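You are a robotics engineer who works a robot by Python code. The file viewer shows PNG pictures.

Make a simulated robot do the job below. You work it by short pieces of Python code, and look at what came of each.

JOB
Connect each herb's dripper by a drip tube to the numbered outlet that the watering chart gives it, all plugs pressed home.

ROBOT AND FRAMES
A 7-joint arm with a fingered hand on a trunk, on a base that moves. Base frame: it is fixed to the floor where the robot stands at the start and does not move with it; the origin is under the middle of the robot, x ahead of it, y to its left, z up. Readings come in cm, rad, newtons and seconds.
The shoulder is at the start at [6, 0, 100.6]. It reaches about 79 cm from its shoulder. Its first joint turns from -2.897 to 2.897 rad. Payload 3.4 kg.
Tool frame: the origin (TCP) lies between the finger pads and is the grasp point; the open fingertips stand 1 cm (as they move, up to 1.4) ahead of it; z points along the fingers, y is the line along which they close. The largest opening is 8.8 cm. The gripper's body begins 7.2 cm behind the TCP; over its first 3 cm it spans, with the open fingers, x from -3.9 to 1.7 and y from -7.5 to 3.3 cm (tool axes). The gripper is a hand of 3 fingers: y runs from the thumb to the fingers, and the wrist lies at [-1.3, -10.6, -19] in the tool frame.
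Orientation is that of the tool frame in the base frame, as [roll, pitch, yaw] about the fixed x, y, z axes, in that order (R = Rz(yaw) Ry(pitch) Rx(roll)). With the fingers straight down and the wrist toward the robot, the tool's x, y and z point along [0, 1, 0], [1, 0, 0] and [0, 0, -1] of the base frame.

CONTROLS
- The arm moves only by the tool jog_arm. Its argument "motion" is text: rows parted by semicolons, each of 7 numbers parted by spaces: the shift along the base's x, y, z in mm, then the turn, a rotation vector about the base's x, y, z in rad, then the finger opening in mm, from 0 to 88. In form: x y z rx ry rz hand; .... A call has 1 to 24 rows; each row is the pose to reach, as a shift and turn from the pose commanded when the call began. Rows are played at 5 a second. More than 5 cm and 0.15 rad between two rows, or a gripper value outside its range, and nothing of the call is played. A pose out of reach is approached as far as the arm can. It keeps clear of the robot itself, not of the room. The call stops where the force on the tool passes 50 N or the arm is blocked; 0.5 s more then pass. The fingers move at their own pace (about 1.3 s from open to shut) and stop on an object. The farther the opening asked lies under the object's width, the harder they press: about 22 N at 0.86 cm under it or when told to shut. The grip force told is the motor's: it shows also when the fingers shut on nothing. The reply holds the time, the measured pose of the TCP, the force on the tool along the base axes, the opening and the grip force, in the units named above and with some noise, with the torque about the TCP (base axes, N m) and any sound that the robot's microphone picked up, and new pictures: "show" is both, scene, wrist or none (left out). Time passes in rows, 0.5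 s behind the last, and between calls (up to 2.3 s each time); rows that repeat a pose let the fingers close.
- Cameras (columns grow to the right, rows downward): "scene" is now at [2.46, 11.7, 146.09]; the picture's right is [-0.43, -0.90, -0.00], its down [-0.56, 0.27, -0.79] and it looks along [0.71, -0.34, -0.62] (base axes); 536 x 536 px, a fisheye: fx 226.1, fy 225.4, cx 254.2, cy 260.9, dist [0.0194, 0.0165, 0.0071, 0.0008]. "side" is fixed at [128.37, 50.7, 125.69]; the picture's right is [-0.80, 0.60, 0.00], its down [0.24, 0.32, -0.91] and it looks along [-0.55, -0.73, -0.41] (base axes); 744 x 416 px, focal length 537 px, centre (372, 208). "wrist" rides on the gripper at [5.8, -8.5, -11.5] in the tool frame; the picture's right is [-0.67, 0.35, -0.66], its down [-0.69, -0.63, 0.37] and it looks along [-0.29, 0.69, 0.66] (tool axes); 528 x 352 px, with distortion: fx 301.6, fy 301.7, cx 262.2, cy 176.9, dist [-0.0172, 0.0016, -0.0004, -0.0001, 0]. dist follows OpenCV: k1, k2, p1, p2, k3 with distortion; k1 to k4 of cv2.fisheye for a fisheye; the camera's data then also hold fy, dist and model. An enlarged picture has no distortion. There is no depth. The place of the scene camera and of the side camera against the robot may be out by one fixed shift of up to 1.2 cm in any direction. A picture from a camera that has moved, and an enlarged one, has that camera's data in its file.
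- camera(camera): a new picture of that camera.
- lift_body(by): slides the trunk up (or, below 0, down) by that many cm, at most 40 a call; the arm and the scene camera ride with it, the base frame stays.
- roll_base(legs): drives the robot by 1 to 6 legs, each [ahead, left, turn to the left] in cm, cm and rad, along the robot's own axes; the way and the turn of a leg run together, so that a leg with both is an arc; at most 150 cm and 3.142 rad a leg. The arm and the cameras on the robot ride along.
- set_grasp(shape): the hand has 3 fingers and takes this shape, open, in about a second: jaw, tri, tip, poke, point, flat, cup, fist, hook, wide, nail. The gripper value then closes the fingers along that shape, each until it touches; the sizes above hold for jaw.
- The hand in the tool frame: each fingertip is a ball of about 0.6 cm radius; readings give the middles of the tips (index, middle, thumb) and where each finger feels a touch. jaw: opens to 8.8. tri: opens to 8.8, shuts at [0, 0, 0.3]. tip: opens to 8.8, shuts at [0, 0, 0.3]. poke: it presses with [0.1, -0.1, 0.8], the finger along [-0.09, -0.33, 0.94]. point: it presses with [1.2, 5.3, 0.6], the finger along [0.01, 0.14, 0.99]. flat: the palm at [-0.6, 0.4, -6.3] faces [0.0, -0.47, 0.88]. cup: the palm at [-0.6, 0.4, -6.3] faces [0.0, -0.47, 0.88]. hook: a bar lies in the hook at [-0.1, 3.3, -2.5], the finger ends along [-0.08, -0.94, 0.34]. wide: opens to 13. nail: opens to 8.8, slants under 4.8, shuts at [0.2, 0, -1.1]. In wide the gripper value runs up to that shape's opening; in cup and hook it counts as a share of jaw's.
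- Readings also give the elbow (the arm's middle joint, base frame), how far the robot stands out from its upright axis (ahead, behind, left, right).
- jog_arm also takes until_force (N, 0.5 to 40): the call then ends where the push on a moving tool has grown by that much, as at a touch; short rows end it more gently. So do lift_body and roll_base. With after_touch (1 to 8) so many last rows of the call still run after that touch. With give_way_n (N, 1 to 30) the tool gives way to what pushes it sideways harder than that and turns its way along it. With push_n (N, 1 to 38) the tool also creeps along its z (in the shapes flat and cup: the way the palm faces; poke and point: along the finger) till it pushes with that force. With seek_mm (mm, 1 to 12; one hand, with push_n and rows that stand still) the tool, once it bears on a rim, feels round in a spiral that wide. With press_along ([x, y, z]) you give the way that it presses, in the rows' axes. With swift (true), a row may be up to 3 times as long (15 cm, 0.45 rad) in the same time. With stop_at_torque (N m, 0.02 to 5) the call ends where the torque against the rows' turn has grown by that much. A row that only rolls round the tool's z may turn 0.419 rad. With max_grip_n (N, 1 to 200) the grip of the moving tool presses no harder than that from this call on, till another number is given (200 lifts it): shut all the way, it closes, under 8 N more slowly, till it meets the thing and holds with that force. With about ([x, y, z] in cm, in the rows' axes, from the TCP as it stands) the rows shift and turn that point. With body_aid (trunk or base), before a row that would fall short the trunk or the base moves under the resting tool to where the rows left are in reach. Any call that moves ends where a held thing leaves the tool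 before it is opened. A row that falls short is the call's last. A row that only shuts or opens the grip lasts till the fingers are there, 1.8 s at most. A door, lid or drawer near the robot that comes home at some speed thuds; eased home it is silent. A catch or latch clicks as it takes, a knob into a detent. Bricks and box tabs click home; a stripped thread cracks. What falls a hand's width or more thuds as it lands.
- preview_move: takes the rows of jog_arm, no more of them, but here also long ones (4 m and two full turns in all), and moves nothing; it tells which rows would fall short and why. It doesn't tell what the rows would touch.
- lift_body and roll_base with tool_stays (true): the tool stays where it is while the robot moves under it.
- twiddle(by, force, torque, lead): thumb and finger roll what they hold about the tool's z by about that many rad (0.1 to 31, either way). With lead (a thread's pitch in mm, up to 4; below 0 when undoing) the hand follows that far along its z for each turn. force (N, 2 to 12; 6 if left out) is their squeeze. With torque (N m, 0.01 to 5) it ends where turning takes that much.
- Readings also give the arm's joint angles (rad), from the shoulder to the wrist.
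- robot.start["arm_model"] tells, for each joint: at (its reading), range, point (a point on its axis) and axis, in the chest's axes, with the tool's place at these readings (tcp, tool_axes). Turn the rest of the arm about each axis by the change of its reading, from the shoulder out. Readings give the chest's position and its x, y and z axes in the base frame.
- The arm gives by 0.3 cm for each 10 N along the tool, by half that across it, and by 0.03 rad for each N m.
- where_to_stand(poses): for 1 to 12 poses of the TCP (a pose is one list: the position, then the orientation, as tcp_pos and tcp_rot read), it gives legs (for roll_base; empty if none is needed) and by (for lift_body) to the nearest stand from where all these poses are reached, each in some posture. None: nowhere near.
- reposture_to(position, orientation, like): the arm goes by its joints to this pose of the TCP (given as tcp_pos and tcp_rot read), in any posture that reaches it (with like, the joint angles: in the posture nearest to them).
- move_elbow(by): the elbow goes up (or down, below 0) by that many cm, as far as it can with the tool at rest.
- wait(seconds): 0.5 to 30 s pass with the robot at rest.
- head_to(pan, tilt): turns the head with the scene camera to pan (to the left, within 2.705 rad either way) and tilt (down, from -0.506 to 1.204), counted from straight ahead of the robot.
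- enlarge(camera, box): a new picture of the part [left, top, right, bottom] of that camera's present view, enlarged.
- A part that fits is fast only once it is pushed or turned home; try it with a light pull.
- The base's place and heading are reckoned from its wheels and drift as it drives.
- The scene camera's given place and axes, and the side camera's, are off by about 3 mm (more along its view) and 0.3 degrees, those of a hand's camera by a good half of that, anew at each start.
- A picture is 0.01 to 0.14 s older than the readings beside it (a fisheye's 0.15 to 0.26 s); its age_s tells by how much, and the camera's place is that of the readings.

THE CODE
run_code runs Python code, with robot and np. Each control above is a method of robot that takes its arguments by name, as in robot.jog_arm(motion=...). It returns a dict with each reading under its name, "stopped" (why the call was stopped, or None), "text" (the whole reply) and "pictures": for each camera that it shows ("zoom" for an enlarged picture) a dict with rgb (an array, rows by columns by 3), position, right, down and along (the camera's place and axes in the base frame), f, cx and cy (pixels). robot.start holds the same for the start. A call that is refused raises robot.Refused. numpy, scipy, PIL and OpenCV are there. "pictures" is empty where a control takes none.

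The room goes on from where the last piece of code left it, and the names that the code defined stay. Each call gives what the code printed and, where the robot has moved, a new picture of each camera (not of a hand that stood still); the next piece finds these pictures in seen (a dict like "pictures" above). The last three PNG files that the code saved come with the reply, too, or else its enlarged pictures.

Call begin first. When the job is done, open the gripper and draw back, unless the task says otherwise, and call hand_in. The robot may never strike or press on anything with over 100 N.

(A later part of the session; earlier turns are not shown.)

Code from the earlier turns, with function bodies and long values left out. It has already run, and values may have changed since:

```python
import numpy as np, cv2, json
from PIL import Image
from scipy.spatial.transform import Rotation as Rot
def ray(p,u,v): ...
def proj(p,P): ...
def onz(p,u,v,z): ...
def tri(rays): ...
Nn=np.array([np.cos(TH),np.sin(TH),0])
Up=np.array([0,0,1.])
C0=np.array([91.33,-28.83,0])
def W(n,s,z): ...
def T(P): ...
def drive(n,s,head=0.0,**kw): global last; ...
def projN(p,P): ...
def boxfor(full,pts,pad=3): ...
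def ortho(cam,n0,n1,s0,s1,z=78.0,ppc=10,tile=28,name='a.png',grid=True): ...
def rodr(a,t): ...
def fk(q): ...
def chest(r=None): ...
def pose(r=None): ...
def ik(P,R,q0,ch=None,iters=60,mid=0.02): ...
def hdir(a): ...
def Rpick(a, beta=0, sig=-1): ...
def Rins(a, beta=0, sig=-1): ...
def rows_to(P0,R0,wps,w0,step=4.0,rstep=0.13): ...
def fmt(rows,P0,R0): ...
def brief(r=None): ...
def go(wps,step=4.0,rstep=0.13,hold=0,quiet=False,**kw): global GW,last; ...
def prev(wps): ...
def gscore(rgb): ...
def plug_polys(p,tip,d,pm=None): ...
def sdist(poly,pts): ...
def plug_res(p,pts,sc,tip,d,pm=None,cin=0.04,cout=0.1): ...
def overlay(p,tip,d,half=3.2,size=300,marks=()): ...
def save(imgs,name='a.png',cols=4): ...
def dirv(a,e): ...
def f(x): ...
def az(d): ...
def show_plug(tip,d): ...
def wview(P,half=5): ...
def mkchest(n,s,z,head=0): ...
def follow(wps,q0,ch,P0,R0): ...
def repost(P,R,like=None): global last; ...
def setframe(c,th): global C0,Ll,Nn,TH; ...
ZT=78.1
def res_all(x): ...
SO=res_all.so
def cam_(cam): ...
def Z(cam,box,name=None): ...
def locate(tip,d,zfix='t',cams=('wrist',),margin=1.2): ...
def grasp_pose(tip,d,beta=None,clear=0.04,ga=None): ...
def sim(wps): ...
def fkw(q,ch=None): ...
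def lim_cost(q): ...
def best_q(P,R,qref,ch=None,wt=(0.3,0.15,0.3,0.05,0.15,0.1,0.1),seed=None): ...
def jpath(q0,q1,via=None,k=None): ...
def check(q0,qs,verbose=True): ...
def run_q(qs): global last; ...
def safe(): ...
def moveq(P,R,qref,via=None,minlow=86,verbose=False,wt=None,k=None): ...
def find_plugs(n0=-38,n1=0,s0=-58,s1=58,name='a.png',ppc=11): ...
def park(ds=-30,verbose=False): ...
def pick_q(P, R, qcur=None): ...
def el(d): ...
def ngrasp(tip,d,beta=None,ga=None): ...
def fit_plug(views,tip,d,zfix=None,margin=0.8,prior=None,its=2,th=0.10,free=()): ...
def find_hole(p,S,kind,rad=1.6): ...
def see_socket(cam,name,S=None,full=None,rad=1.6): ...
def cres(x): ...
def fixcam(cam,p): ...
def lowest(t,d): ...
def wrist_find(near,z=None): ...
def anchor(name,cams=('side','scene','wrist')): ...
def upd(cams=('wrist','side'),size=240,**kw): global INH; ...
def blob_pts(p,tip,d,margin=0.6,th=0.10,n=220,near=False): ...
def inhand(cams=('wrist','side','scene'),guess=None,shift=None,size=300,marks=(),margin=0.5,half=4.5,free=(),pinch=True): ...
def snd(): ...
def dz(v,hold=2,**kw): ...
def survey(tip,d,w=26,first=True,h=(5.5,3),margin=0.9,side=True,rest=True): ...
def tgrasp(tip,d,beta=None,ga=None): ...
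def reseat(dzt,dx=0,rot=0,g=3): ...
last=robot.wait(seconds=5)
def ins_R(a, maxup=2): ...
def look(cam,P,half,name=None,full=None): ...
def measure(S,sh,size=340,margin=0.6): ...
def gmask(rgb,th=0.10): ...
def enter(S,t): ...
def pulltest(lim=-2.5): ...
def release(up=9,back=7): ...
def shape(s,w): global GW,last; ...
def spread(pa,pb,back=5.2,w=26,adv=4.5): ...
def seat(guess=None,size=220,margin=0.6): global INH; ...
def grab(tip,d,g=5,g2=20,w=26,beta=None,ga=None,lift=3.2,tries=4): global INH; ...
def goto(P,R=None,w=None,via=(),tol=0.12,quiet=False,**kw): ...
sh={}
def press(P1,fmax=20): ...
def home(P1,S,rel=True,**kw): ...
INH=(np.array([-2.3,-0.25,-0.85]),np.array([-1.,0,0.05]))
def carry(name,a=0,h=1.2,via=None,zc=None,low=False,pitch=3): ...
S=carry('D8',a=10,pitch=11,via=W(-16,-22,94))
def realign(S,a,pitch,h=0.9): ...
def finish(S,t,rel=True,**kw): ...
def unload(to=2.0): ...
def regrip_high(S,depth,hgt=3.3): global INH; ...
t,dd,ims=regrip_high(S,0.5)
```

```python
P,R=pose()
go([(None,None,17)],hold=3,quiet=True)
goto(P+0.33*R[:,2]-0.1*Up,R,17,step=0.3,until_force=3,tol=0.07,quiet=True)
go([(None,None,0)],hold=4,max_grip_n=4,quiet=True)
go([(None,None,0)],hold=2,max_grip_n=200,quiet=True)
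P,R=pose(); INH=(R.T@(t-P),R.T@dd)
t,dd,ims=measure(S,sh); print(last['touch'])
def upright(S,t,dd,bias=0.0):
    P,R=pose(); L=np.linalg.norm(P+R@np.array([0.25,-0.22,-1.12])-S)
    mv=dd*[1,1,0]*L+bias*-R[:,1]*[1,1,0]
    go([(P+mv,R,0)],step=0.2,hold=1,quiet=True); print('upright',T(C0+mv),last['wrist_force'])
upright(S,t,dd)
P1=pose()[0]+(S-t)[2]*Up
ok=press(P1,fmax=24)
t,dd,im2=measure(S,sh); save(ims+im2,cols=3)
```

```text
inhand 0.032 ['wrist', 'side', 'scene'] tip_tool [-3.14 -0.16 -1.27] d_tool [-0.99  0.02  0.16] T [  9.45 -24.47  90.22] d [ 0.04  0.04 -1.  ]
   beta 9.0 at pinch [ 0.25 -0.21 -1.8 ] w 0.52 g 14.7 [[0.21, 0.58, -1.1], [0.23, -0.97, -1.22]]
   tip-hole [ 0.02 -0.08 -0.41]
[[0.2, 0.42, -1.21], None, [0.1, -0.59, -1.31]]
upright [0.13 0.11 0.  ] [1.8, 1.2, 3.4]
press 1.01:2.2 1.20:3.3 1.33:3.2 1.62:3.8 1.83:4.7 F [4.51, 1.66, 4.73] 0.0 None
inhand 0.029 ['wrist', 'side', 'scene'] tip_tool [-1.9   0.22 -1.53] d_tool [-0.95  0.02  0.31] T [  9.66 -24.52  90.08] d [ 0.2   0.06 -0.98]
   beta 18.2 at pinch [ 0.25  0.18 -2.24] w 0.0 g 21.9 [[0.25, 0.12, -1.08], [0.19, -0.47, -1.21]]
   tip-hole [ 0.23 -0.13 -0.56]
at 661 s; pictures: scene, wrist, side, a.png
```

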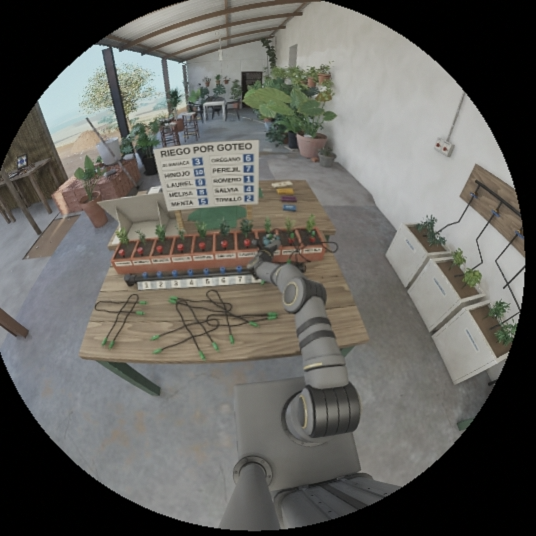

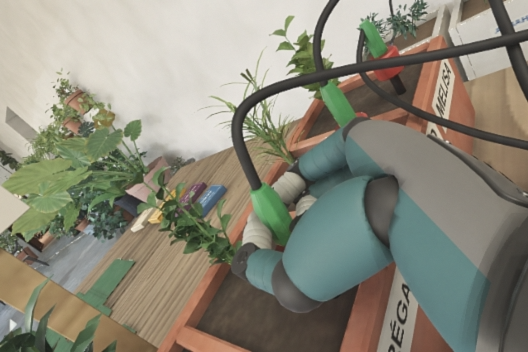

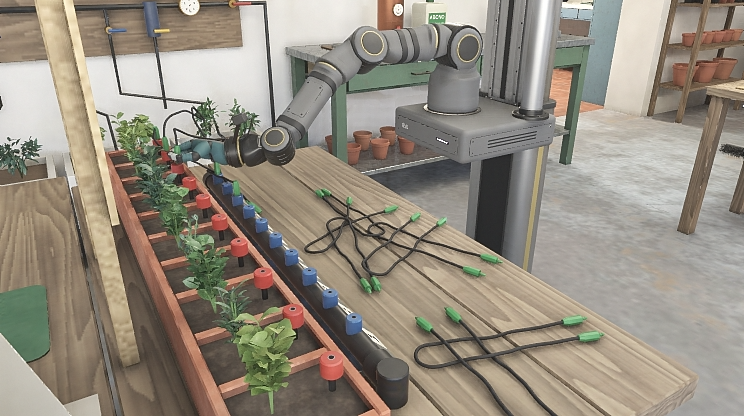

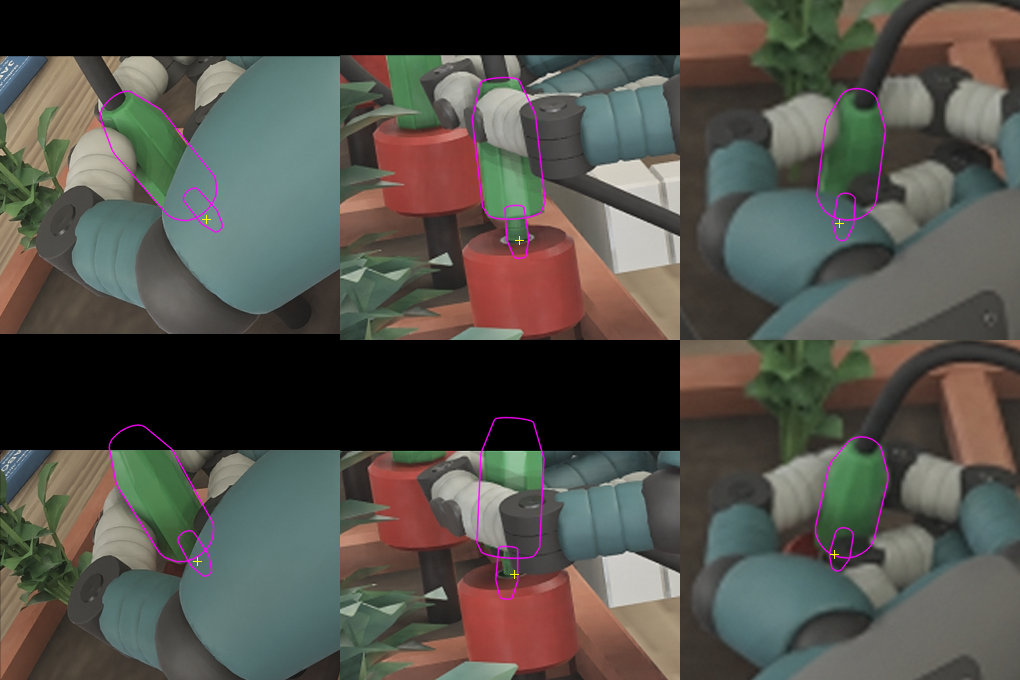

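```python
def regrip(S,depth=0.42,hgt=2.95,zt=-1.02):
    global INH
    unload()
    go([(None,None,20)],hold=3,quiet=True)
    P,R=pose(); pc=np.array([0.25,-0.22,zt]); tgt=S+(hgt-depth)*Up-R@pc
    goto(tgt,R,20,step=0.4,until_force=3,tol=0.07,quiet=True)
    P,R=pose(); INH=(R.T@(S-depth*Up-P),R.T@-Up)
    t,dd,ims=measure(S,sh)
    goto(t-hgt*dd-R@pc,R,20,step=0.3,until_force=3,tol=0.05,quiet=True)
    go([(None,None,0)],hold=4,max_grip_n=4,quiet=True)
    go([(None,None,0)],hold=2,max_grip_n=200,quiet=True)
    P,R=pose(); INH=(R.T@(t-P),R.T@dd)
    t,dd,im2=measure(S,sh); print(last.get('touch'),last['wrist_force']); return t,dd,ims+im2
t,dd,ims=regrip(S); save(ims,cols=3)
```

```text
unloaded [4.52, 1.37, 1.83]
inhand 0.023 ['wrist', 'side', 'scene'] tip_tool [-2.53  0.01 -0.61] d_tool [-0.99 -0.1   0.09] T [  9.46 -24.41  90.27] d [-0.04  0.14 -0.99]
   beta 5.2 at pinch [ 0.25  0.28 -0.86] w 2.08 g 0.1 [[0.13, 1.51, -0.95], [0.2, -1.7, -1.19]]
   tip-hole [ 0.03 -0.02 -0.36]
inhand 0.035 ['wrist', 'side', 'scene'] tip_tool [-2.47 -0.45 -0.7 ] d_tool [-1.   -0.06  0.02] T [  9.42 -24.42  90.3 ] d [-0.1   0.09 -0.99]
   beta 1.1 at pinch [ 0.25 -0.29 -0.75] w 0.48 g 22.1 [[0.26, 0.67, -1.06], [0.12, -1.27, -1.11]]
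   tip-hole [-0.01 -0.03 -0.33]
[[-0.02, 0.31, -0.55], None, [-0.04, -0.88, -0.55]] [-1.5, -0.3, -0.1]
at 673 s; pictures: scene, wrist, side, a.png
```

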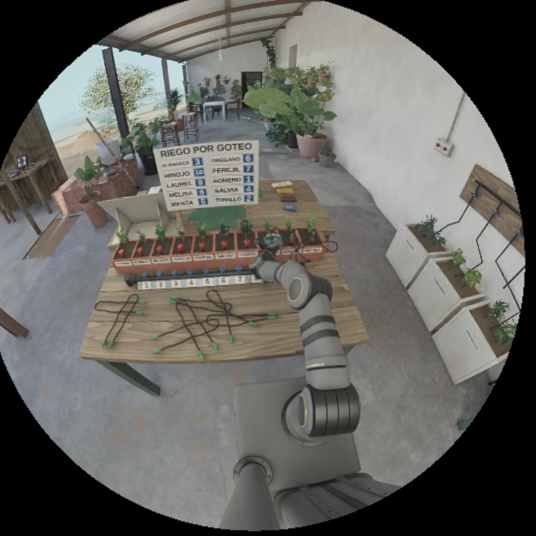

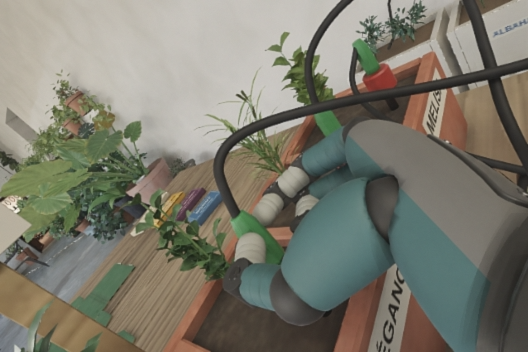

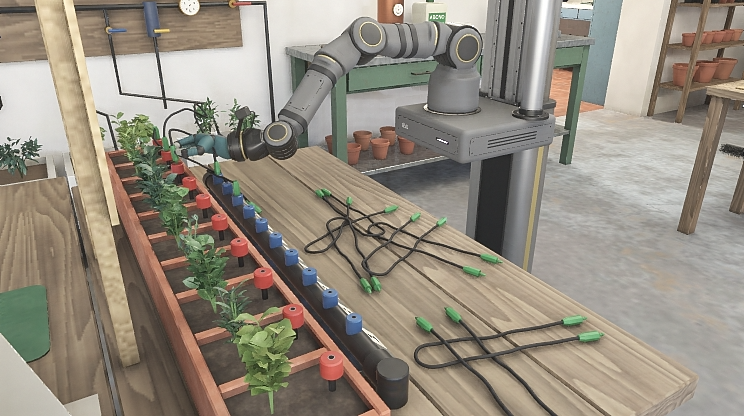

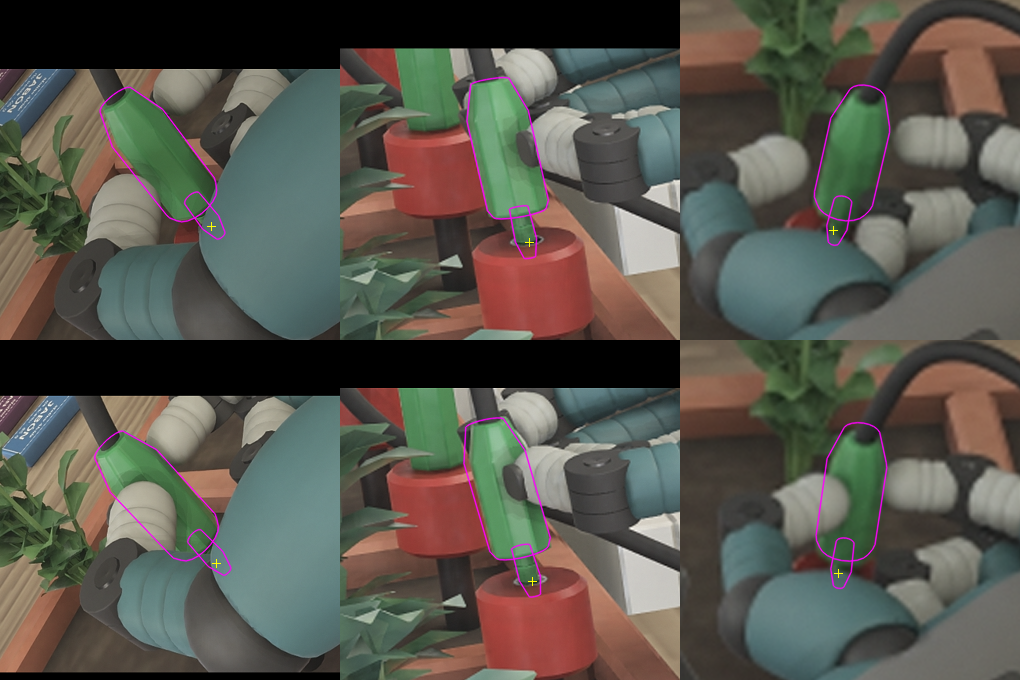

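```python
def tz_():
    tc=last.get('touch') or [None]*3; return np.mean([x[2] for x in (tc[0],tc[2]) if x] or [0])
def nudge_grip(dzt,dy=0):
    global INH
    P,R=pose(); tw,dw=P+R@INH[0],R@INH[1]
    go([(None,None,19)],hold=3,quiet=True)
    goto(P+dzt*R[:,2]+dy*R[:,1],R,19,step=0.3,until_force=3,tol=0.04,quiet=True)
    go([(None,None,0)],hold=4,max_grip_n=4,quiet=True)
    go([(None,None,0)],hold=3,max_grip_n=200,quiet=True)
    P2,R2=pose(); INH=(R2.T@(tw-P2),R2.T@dw); print('moved',R.T@(P2-P))
    t,dd,ims=measure(S,sh); print(last.get('touch'),last['wrist_force']); return t,dd,ims
t,dd,ims=nudge_grip(0.2,-0.15)
zp=(INH[0]+INH[1]*(0.25-INH[0][0])/INH[1][0])[2]
if tz_()<-0.85 and zp>-1.45:
    upright(S,t,dd,bias=0.1)
    P1=pose()[0]+(S-t)[2]*Up
    ok=press(P1,fmax=24)
    t,dd,im2=measure(S,sh); ims+=im2
save(ims,cols=3)
```

```text
moved [ 0.02 -0.07 -0.03]
inhand 0.038 ['wrist', 'side', 'scene'] tip_tool [-2.52 -0.42 -0.78] d_tool [-0.99 -0.11 -0.02] T [  9.3  -24.42  90.29] d [-0.15  0.13 -0.98]
   beta -0.9 at pinch [ 0.25 -0.11 -0.74] w 0.53 g 22.5 [[0.29, 0.8, -1.05], [0.22, -1.21, -1.14]]
   tip-hole [-0.13 -0.03 -0.34]
[[0.25, 0.5, -0.82], None, [0.21, -0.88, -0.79]] [-0.1, 1.3, -0.5]
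at 681 s; pictures: scene, wrist, side, a.png
```

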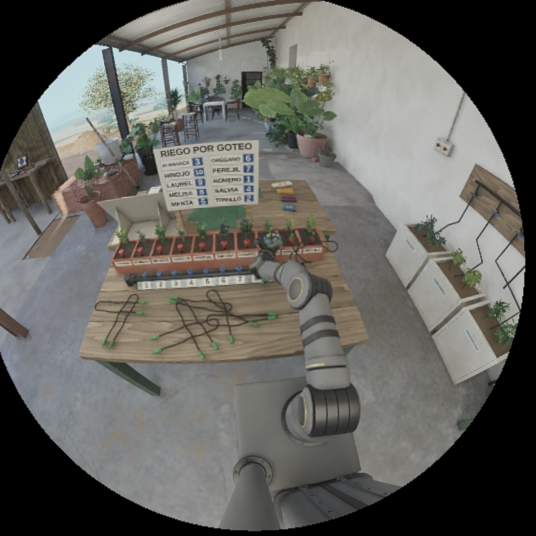

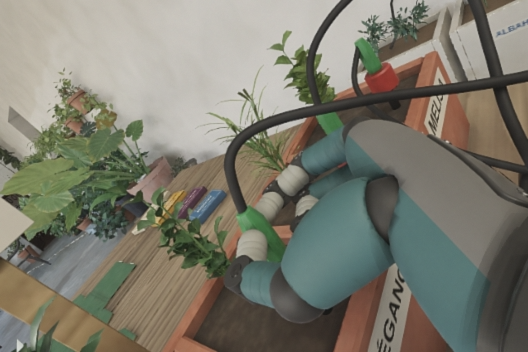

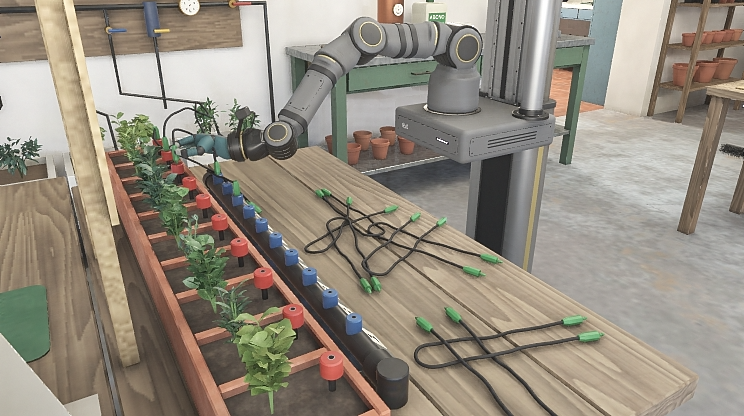

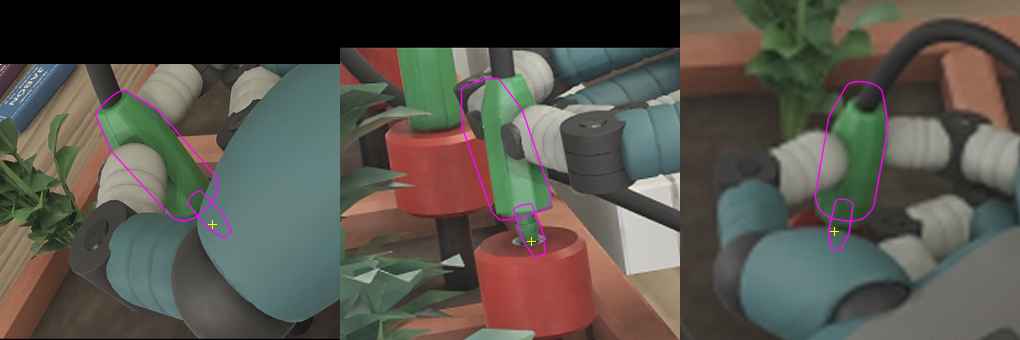

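```python
INH=(np.array([-2.52,-0.45,-0.7]),np.array([-0.99,-0.09,0.09]))
P,R=pose()
go([(P-0.33*R[:,1],R,0)],step=0.2,hold=1); 
P1=pose()[0]+0.34*Up
ok=press(P1,fmax=23)
t,dd,ims=measure(S,sh,margin=0.4); save(ims); print(last['fingertips'],last.get('touch'))
```

```text
t 681.3 stop None T [ 10.4  -24.45  92.76] F [-0.1, 0.2, 0.0] w 0.56 g 21.7 q [ 0.12  1.36  0.49  1.02  0.56 -0.98  0.72] touch: [[0.23, 0.29, -0.72], -, [0.11, -0.85, -0.89]]
press 0.52:3.0 0.80:5.7 0.73:7.6 0.90:10.3 1.07:13.2 1.11:14.6 1.19:16.4 1.53:17.4 1.76:16.6 F [0.57, -0.57, 16.55] 0.48 None
inhand 0.025 ['wrist', 'side', 'scene'] tip_tool [-1.52 -0.25 -0.8 ] d_tool [-0.99 -0.06  0.12] T [  9.47 -24.36  89.92] d [ 0.01  0.1  -0.99]
   beta 7.0 at pinch [ 0.25 -0.14 -1.01] w 0.48 g 21.7 [[0.42, 0.82, -1.01], [0.7, -1.09, -1.16]]
   tip-hole [ 0.04  0.03 -0.71]
[[0.42, 0.82, -1.01], [-0.73, -0.24, -4.91], [0.7, -1.09, -1.16]] [[0.06, 0.39, -0.72], None, [0.66, -0.71, -0.71]]
at 688 s; pictures: scene, wrist, side, a.png
```

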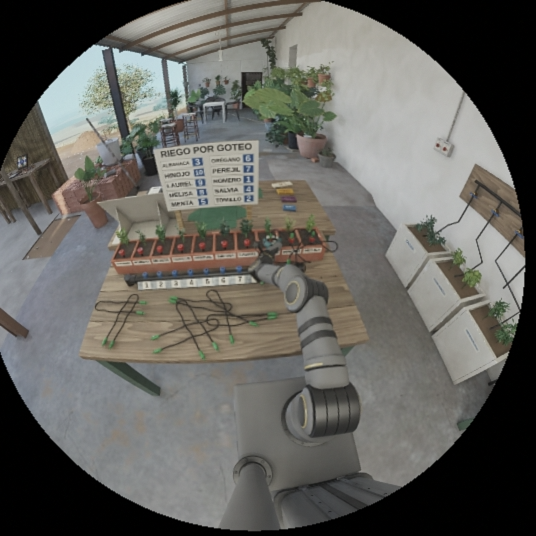

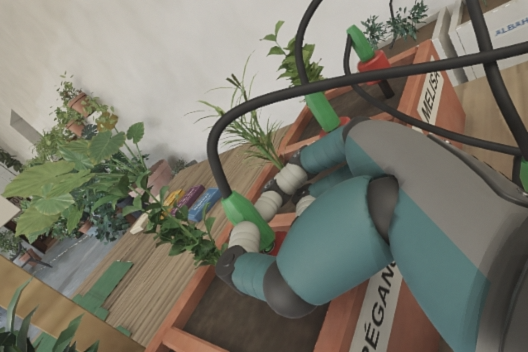

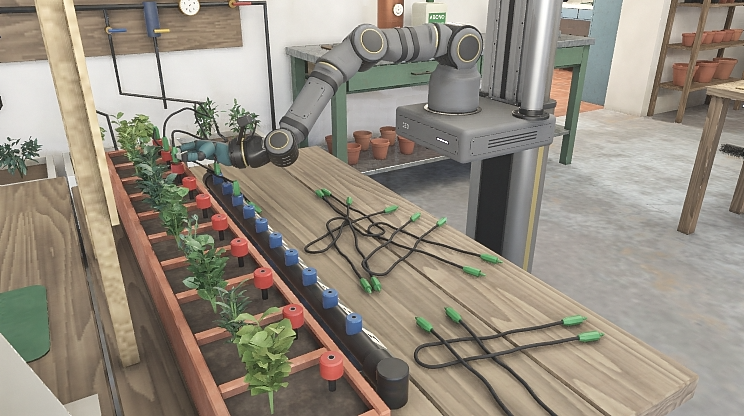

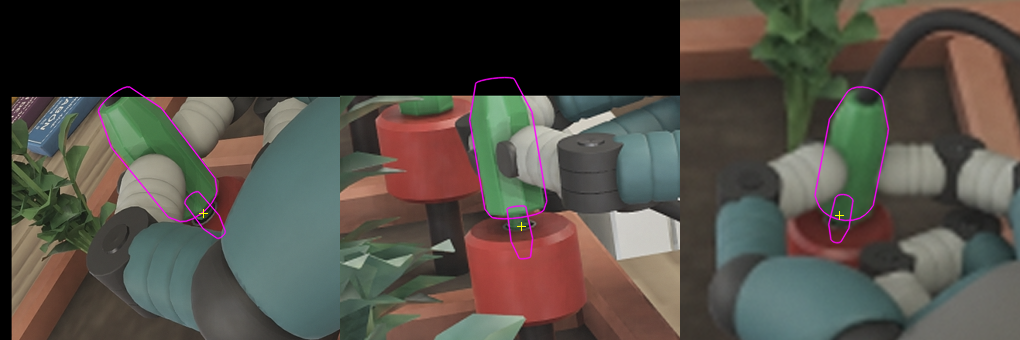

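```python
def top_press(S,depth,hgt=3.95,zt=-1.1,fmax=28):
    global INH
    unload()
    go([(None,None,19)],hold=3,quiet=True)
    P,R=pose(); pc=np.array([0.25,-0.22,zt]); tgt=S+(hgt-depth)*Up-R@pc
    goto(tgt,R,19,step=0.4,until_force=3,tol=0.07,quiet=True)
    P,R=pose(); INH=(R.T@(S-depth*Up-P),R.T@-Up)
    t,dd,ims=measure(S,sh,margin=0.35)
    go([(None,None,0)],hold=4,max_grip_n=4,quiet=True)
    go([(None,None,0)],hold=2,max_grip_n=200,quiet=True); print(last['width'],last.get('touch'),last['wrist_force'])
    ims.append(look('side',S+1.8*Up,3.2)['rgb'][::2,::2])
    P1=pose()[0]+depth*Up
    ok=press(P1,fmax=fmax,dmax=2.1)
    P,R=pose(); INH=(R.T@(S-0.9*Up-P),R.T@-Up)
    t,dd,im2=measure(S,sh,margin=0.35); print(last.get('touch'))
    return ok,t,ims+im2
def press(P1,fmax=20,dmax=1.75):
    P,R=pose(); log=[]; snap=False; after=0
    for k in range(12):
        go([(pose()[0]-(0.35 if k<2 else 0.24)*Up,None,0)],hold=2,quiet=True)
        dep=P1[2]-pose()[0][2]; F=last.get('mean force') or last['wrist_force']; log.append('%.2f:%.1f'%(dep,F[2])+''.join(snd()))
        if snap: after+=1
        snap=snap or 'snap' in last['text']
        if last['stopped'] or F[2]>fmax or dep>dmax or (snap and after>=1 and F[2]>13): break
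    print('press',' '.join(log),'F',F,last['width'],last['stopped'])
    return snap
ok,t,ims=top_press(S,0.7); save(ims,cols=4)
```

```text
unloaded [0.66, -1.73, 0.74]
inhand 0.032 ['wrist', 'side', 'scene'] tip_tool [-3.6  -0.11 -0.71] d_tool [-1.    0.04  0.07] T [  9.46 -24.42  90.03] d [-0.04 -0.   -1.  ]
   beta 3.8 at pinch [ 0.25 -0.25 -0.96] w 1.99 g 0.1 [[0.16, 1.57, -0.97], [0.13, -1.6, -1.1]]
   tip-hole [ 0.03 -0.03 -0.6 ]
0.03 [[0.12, 0.24, -0.63], None, [0.09, -0.61, -0.79]] [0.5, -0.2, 1.8]
press 0.71:7.4 0.98:8.7 1.06:9.1heard: snap 1.08:13.7 F [1.86, 0.18, 13.69] 0.03 None
inhand 0.033 ['wrist', 'side', 'scene'] tip_tool [-3.66  0.06 -0.82] d_tool [-1.    0.09  0.02] T [  9.34 -24.56  89.64] d [-0.07 -0.07 -1.  ]
   beta 1.0 at pinch [ 0.25 -0.27 -0.88] w 0.03 g 22.1 [[0.36, 0.56, -1.05], [0.25, -0.9, -1.1]]
   tip-hole [-0.09 -0.17 -0.99]
[[0.11, 0.29, -0.6], None, [0.07, -0.62, -0.76]]
at 703 s; pictures: scene, wrist, side, a.png
```

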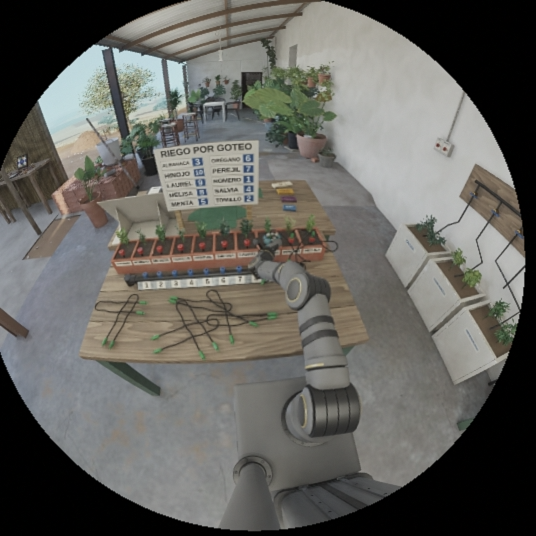

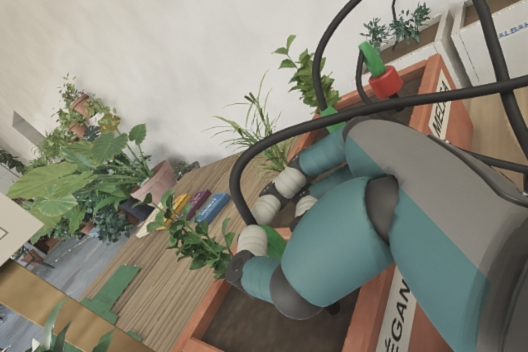

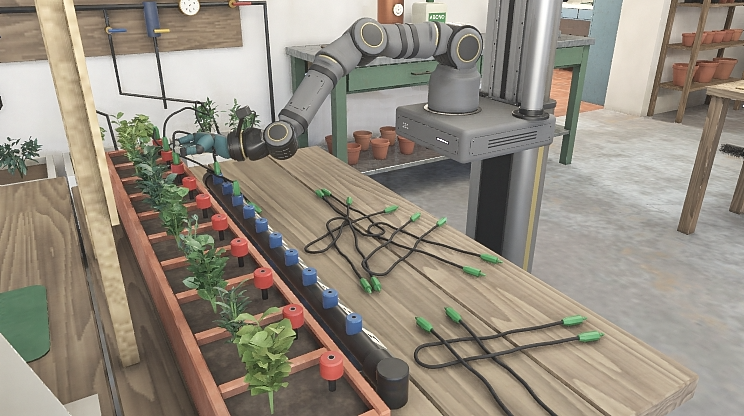

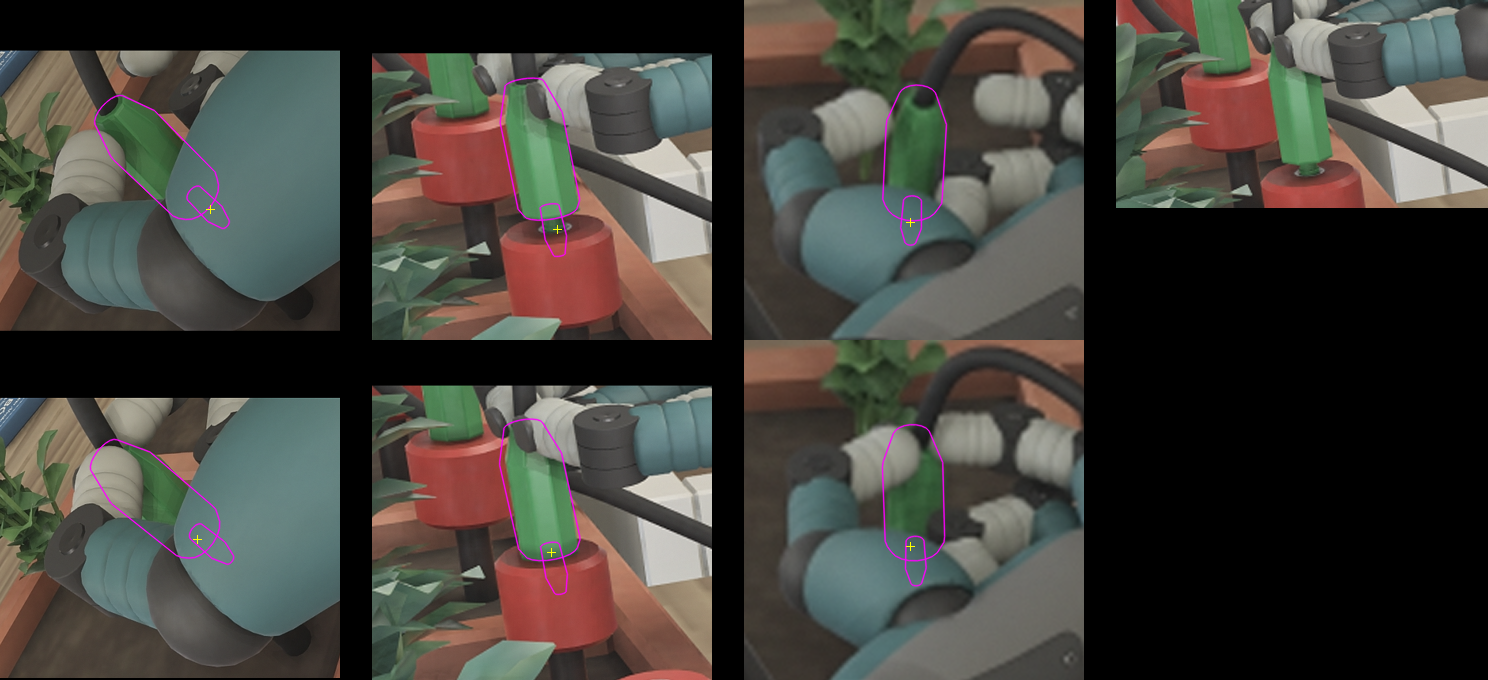

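```python
unload()
release(up=7,back=12)
im=look('side',S+1.5*Up,3.2)['rgb'][::2,::2]; Image.fromarray(im).save('b.png')
go([(W(-18,-27,102),None,26)],quiet=True,until_force=5); safe()
park(); PL=find_plugs(s0=-58,s1=30)
c=look('scene',W(0,-26,86),24,'c.png')
```

```text
unloaded [-0.06, -0.27, 1.0]
t 712.8 stop None T [ -1.31 -26.6  100.04] F [0.6, -1.0, 0.3] w 2.52 g 0.1 q [ 0.33  0.83  0.54  1.85  0.57 -1.2   0.93]
t 727.5 stop None T [-31.87 -55.05 101.11] F [0.6, -0.1, 0.1] w 2.52 g 0.0 q [ 1.54  0.67  1.31  1.92  1.65 -1.47 -1.83]
0:(-4.9,-21.6,90,A5.4) 1:(-9.5,20.2,66,A10.5) 2:(-20.5,-23.9,-74,A10.1) 3:(-25.3,-16.2,-123,A4.9) 4:(-28.8,25.5,113,A5.0) 5:(-32.0,-6.2,-171,A4.4) 6:(-34.1,-1.1,-152,A4.4) 7:(-34.3,23.8,113,A4.8) 8:(-37.3,3.8,-153,A4.4)
at 728 s; pictures: scene, wrist, side, b.png, a.png, c.png
```

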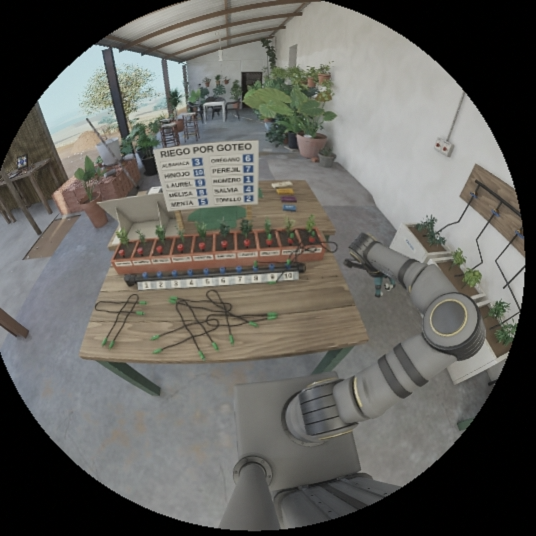

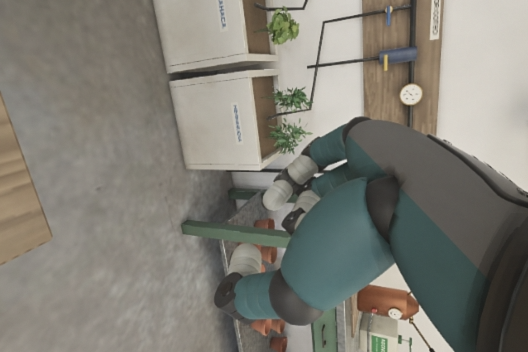

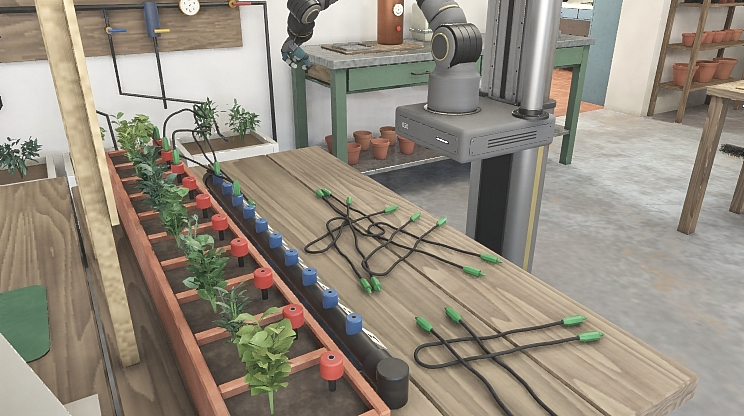

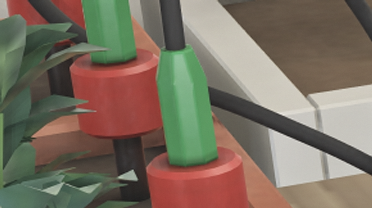

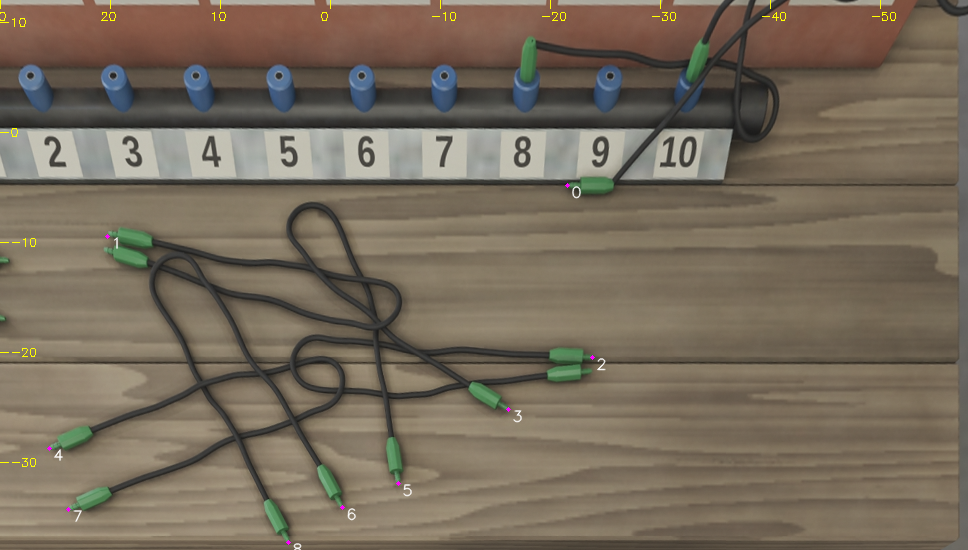

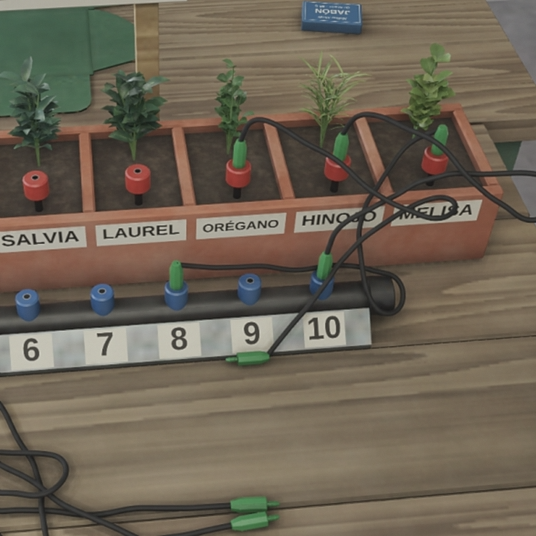

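```python
R=Rpick(180,-25); bc=np.array([0,0,0.3])
def Pb(n,s,z): return W(n,s,z)-R@bc
q,c=pick_q(Pb(-4,-23.6,81),R); moveq(Pb(-16,-23.6,95),R,q)
shape('tip',2)
goto(Pb(-3.5,-23.5,82.2),R,2,via=[(Pb(-8,-23.5,86),R,2)],step=2); safe()
b=look('wrist',W(-4,-24,80),7)
go([(Pb(-3.5,-23.5,79.3),R,2)],step=0.25,until_force=2.5)
print('ball',T(pose()[0]+R@bc))
save([b['rgb'],cam_('wrist')['rgb']])
```

```text
t 731.5 stop None T [-16.27 -23.6   95.25] F [0.0, -0.2, -0.5] w 2.52 g 0.0 q [ 0.59  0.7   1.09  1.97  1.65 -1.37 -0.23]
t 742.3 stop None T [ -3.86 -23.7   82.52] F [0.8, 0.1, -0.6] w 0.08 g 0.1 q [ 0.23  1.25  0.77  1.26  1.43 -1.27 -0.36]
t 744.9 stop stopped in row 11: the force on the tool changed by as much as was asked; the commanded pose now lies on the row's line, as far along as the tool got T [ -3.55 -23.59  80.49] F [-1.4, 1.2, 1.9] w 0.37 g 0.0 q [ 0.21  1.31  0.75  1.21  1.42 -1.25 -0.36] touch: [[0.32, 0.69, 1.05], -, -]
ball [ -3.42 -23.59  80.22]
at 745 s; pictures: scene, wrist, side, a.png
```

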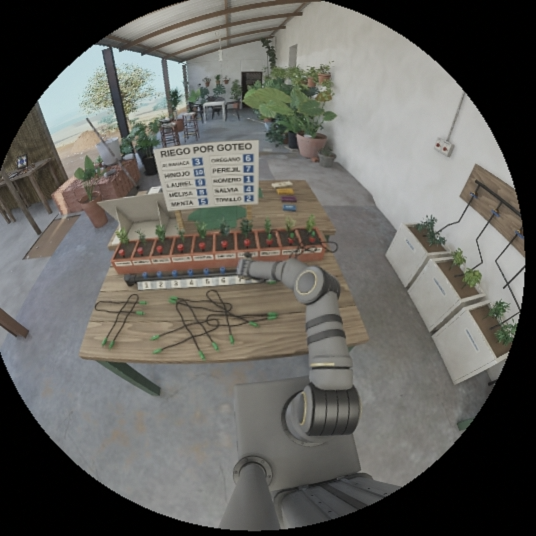

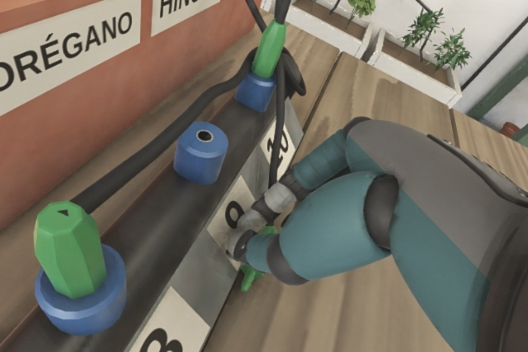

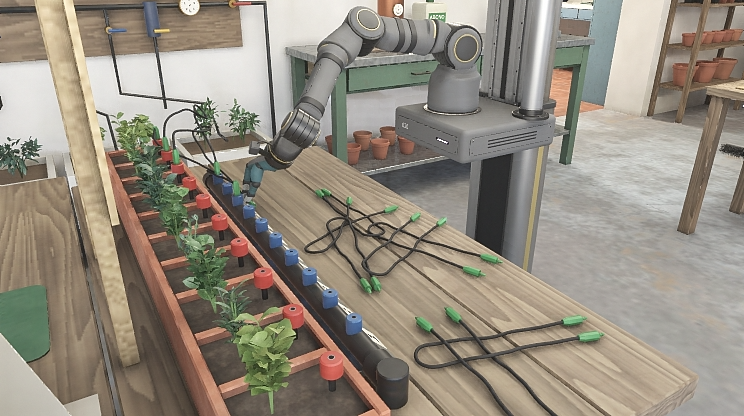

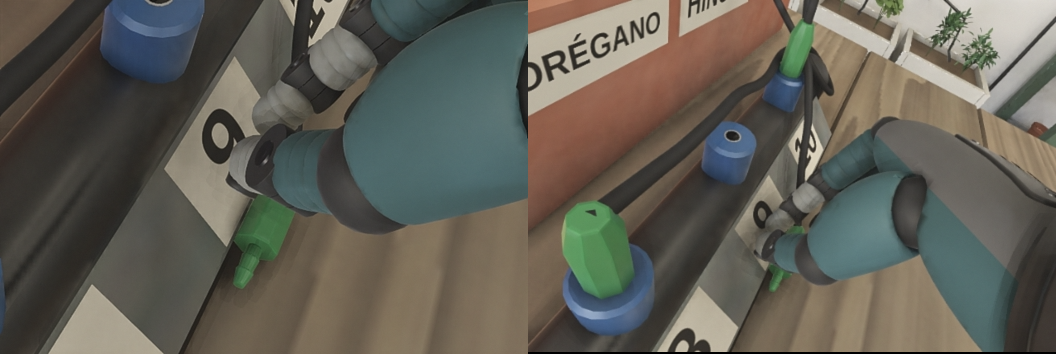

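```python
go([(Pb(-3.7,-23.55,80.2),R,2),(Pb(-4.9,-23.55,79.25),R,2),(Pb(-5.6,-23.55,79.0),R,2)],step=0.25,until_force=6)
if not last['stopped']:
    go([(Pb(-13,-23.0,79.0),R,2)],step=0.7,until_force=5)
go([(pose()[0]+0.7*Nn+0.3*Up,R,2),(pose()[0]+7*Up,R,2)],step=2,hold=1,quiet=True)
Image.fromarray(cam_('wrist')['rgb']).save('a.png')
go([(pose()[0]+3*Up-2*Nn,Rpick(160,-5),2)],step=2,hold=1,quiet=True)
shape('nail',26)
```

```text
t 747.9 stop None T [ -5.79 -23.48  79.35] F [0.3, 0.5, -0.3] w 0.01 g 0.2 q [ 0.23  1.28  0.73  1.34  1.39 -1.25 -0.27]
t 751.4 stop None T [-12.96 -22.92  79.16] F [-0.5, -0.2, 0.5] w 0.01 g 0.1 q [ 0.3   1.14  0.73  1.72  1.36 -1.27 -0.02]
at 758 s; pictures: scene, wrist, side, a.png
```

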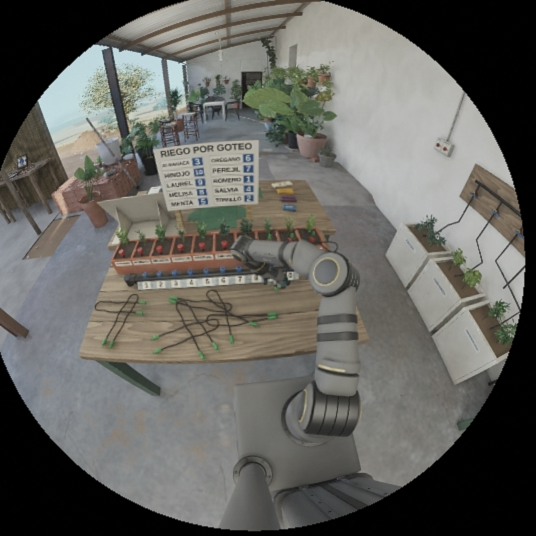

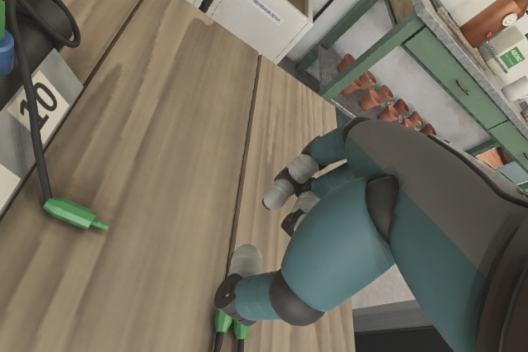

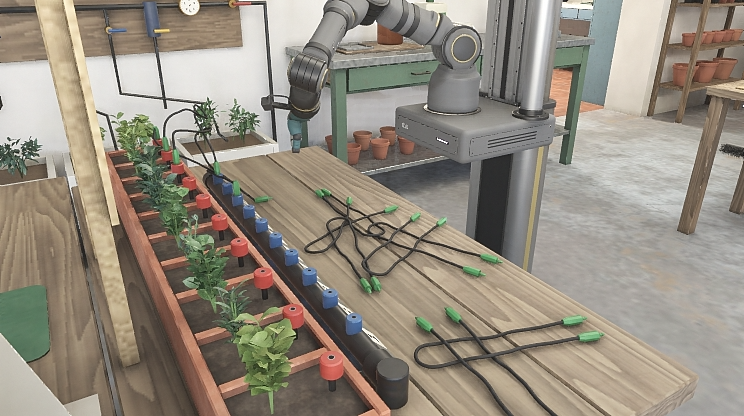

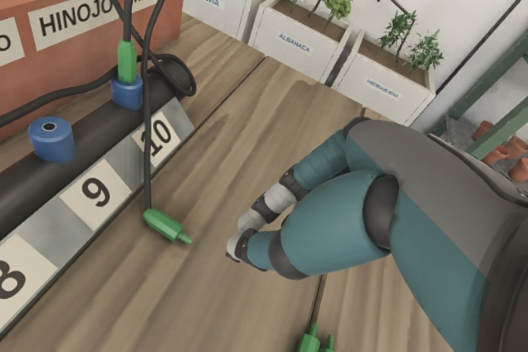

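```python
tip,d=wrist_find(W(-7,-25,78.8))
if d@hdir(170)<0: tip,d=tip-4.6*d,-d
vs=[look('wrist',tip-2*d,4.5),look('side',tip-2*d,4.5)]
P,R=tgrasp(tip,d,-20)
go([(P+4.5*Up-2*Nn,R,26)],hold=2,quiet=True); vs.append(look('wrist',tip-2*d,4.5))
tip,d,e=fit_plug(vs,tip,d,margin=1.0,free=('side',),its=3,prior=lambda t,dd:np.array([(lowest(t,dd)-ZT)*1.0])); show_plug(tip,d)
P,R=tgrasp(tip,d,-20); print('camera at',T(P+R@np.array([5.8,-8.5,-11.5])))
save([overlay(v,tip,d,size=240) for v in fit_plug.views])
```

```text
blob [ -7.61 -25.12  78.9 ] az 174
tip [ -9.93 -24.98  78.65] az 174.4 el -0.0
camera at [ -4.86 -17.13  90.28]
at 759 s; pictures: scene, wrist, side, a.png
```

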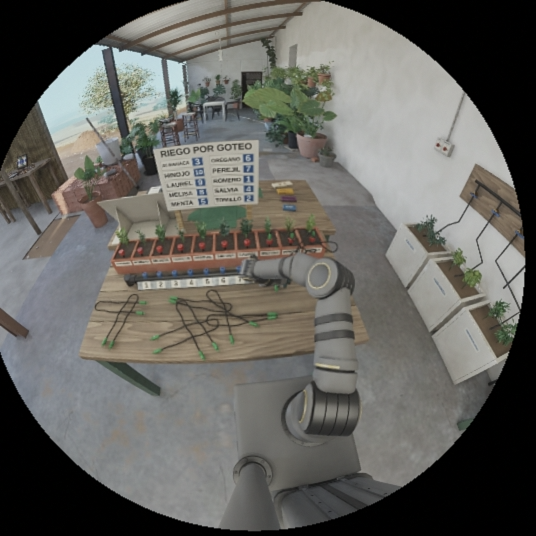

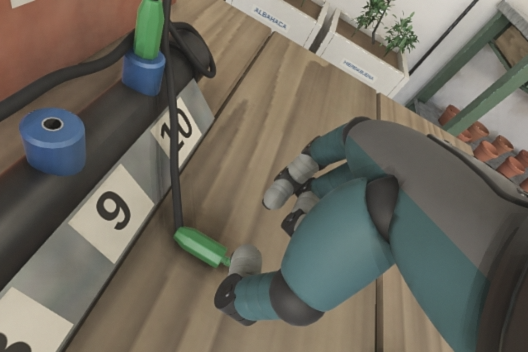

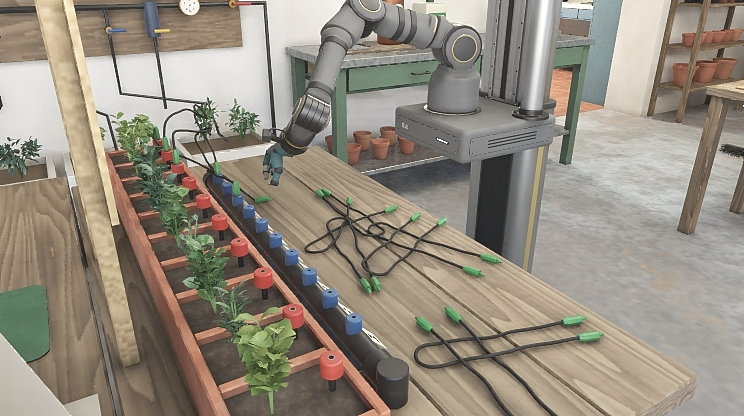

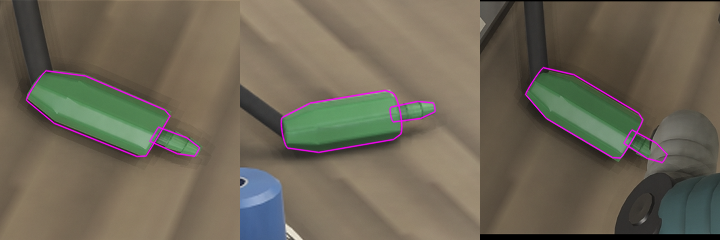

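```python
ims=grab(tip,d,beta=-8,lift=1.2)
P,R=pose(); R2=Rpick(150,-8)
go([(W(-18,-33,P[2]),R2,0)],step=1.5,until_force=4); safe()
go([(pose()[0]-1.3*Up,None,0)],step=0.4,until_force=2.5,quiet=True)
go([(None,None,26)],hold=3,quiet=True)
go([(pose()[0]+4*Up,None,26),(pose()[0]+10*Up-5*Nn,None,26)],step=2,hold=1,quiet=True,until_force=4)
park(); PL=find_plugs(s0=-58,s1=30)
c=look('side',W(-18,0,79),13,'c.png')
```

```text
down True [-0.05  0.03 -0.07] [-0.5, 1.0, 1.8] [None, None, [-0.16, -1.53, -0.52]]
seat z -1.00 tipx -2.26 beta -10.5 fit 0.025 w 0.71 g 3.3 touch z [-0.88, None, -1.08]
seat z -1.09 tipx -2.35 beta -12.1 fit 0.028 w 0.56 g 19.8 touch z [-1.13, None, -1.22]
t 774.1 stop None T [-18.07 -32.98  78.52] F [0.9, -0.7, -0.5] w 0.56 g 19.8 q [ 0.47  1.18  0.73  1.52  1.81 -1.42 -0.2 ] touch: [[0.31, 0.39, -1.11], -, [0.28, -0.88, -1.2]]
t 787.5 stop None T [-32.03 -54.79 101.03] F [0.0, -0.3, -0.2] w 2.76 g 0.1 q [ 1.52  0.6   1.26  1.93  1.71 -1.42 -1.83]
0:(-6.0,-27.6,-103,A5.6) 1:(-9.6,20.2,67,A10.6) 2:(-20.5,-23.9,-73,A10.0) 3:(-25.2,-16.2,-123,A4.9) 4:(-28.7,25.5,113,A5.0) 5:(-32.0,-6.2,-171,A4.4) 6:(-34.1,-1.1,-152,A4.4) 7:(-34.3,23.8,113,A4.7) 8:(-37.3,3.7,-153,A4.5)
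at 788 s; pictures: scene, wrist, side, a.png, c.png
```

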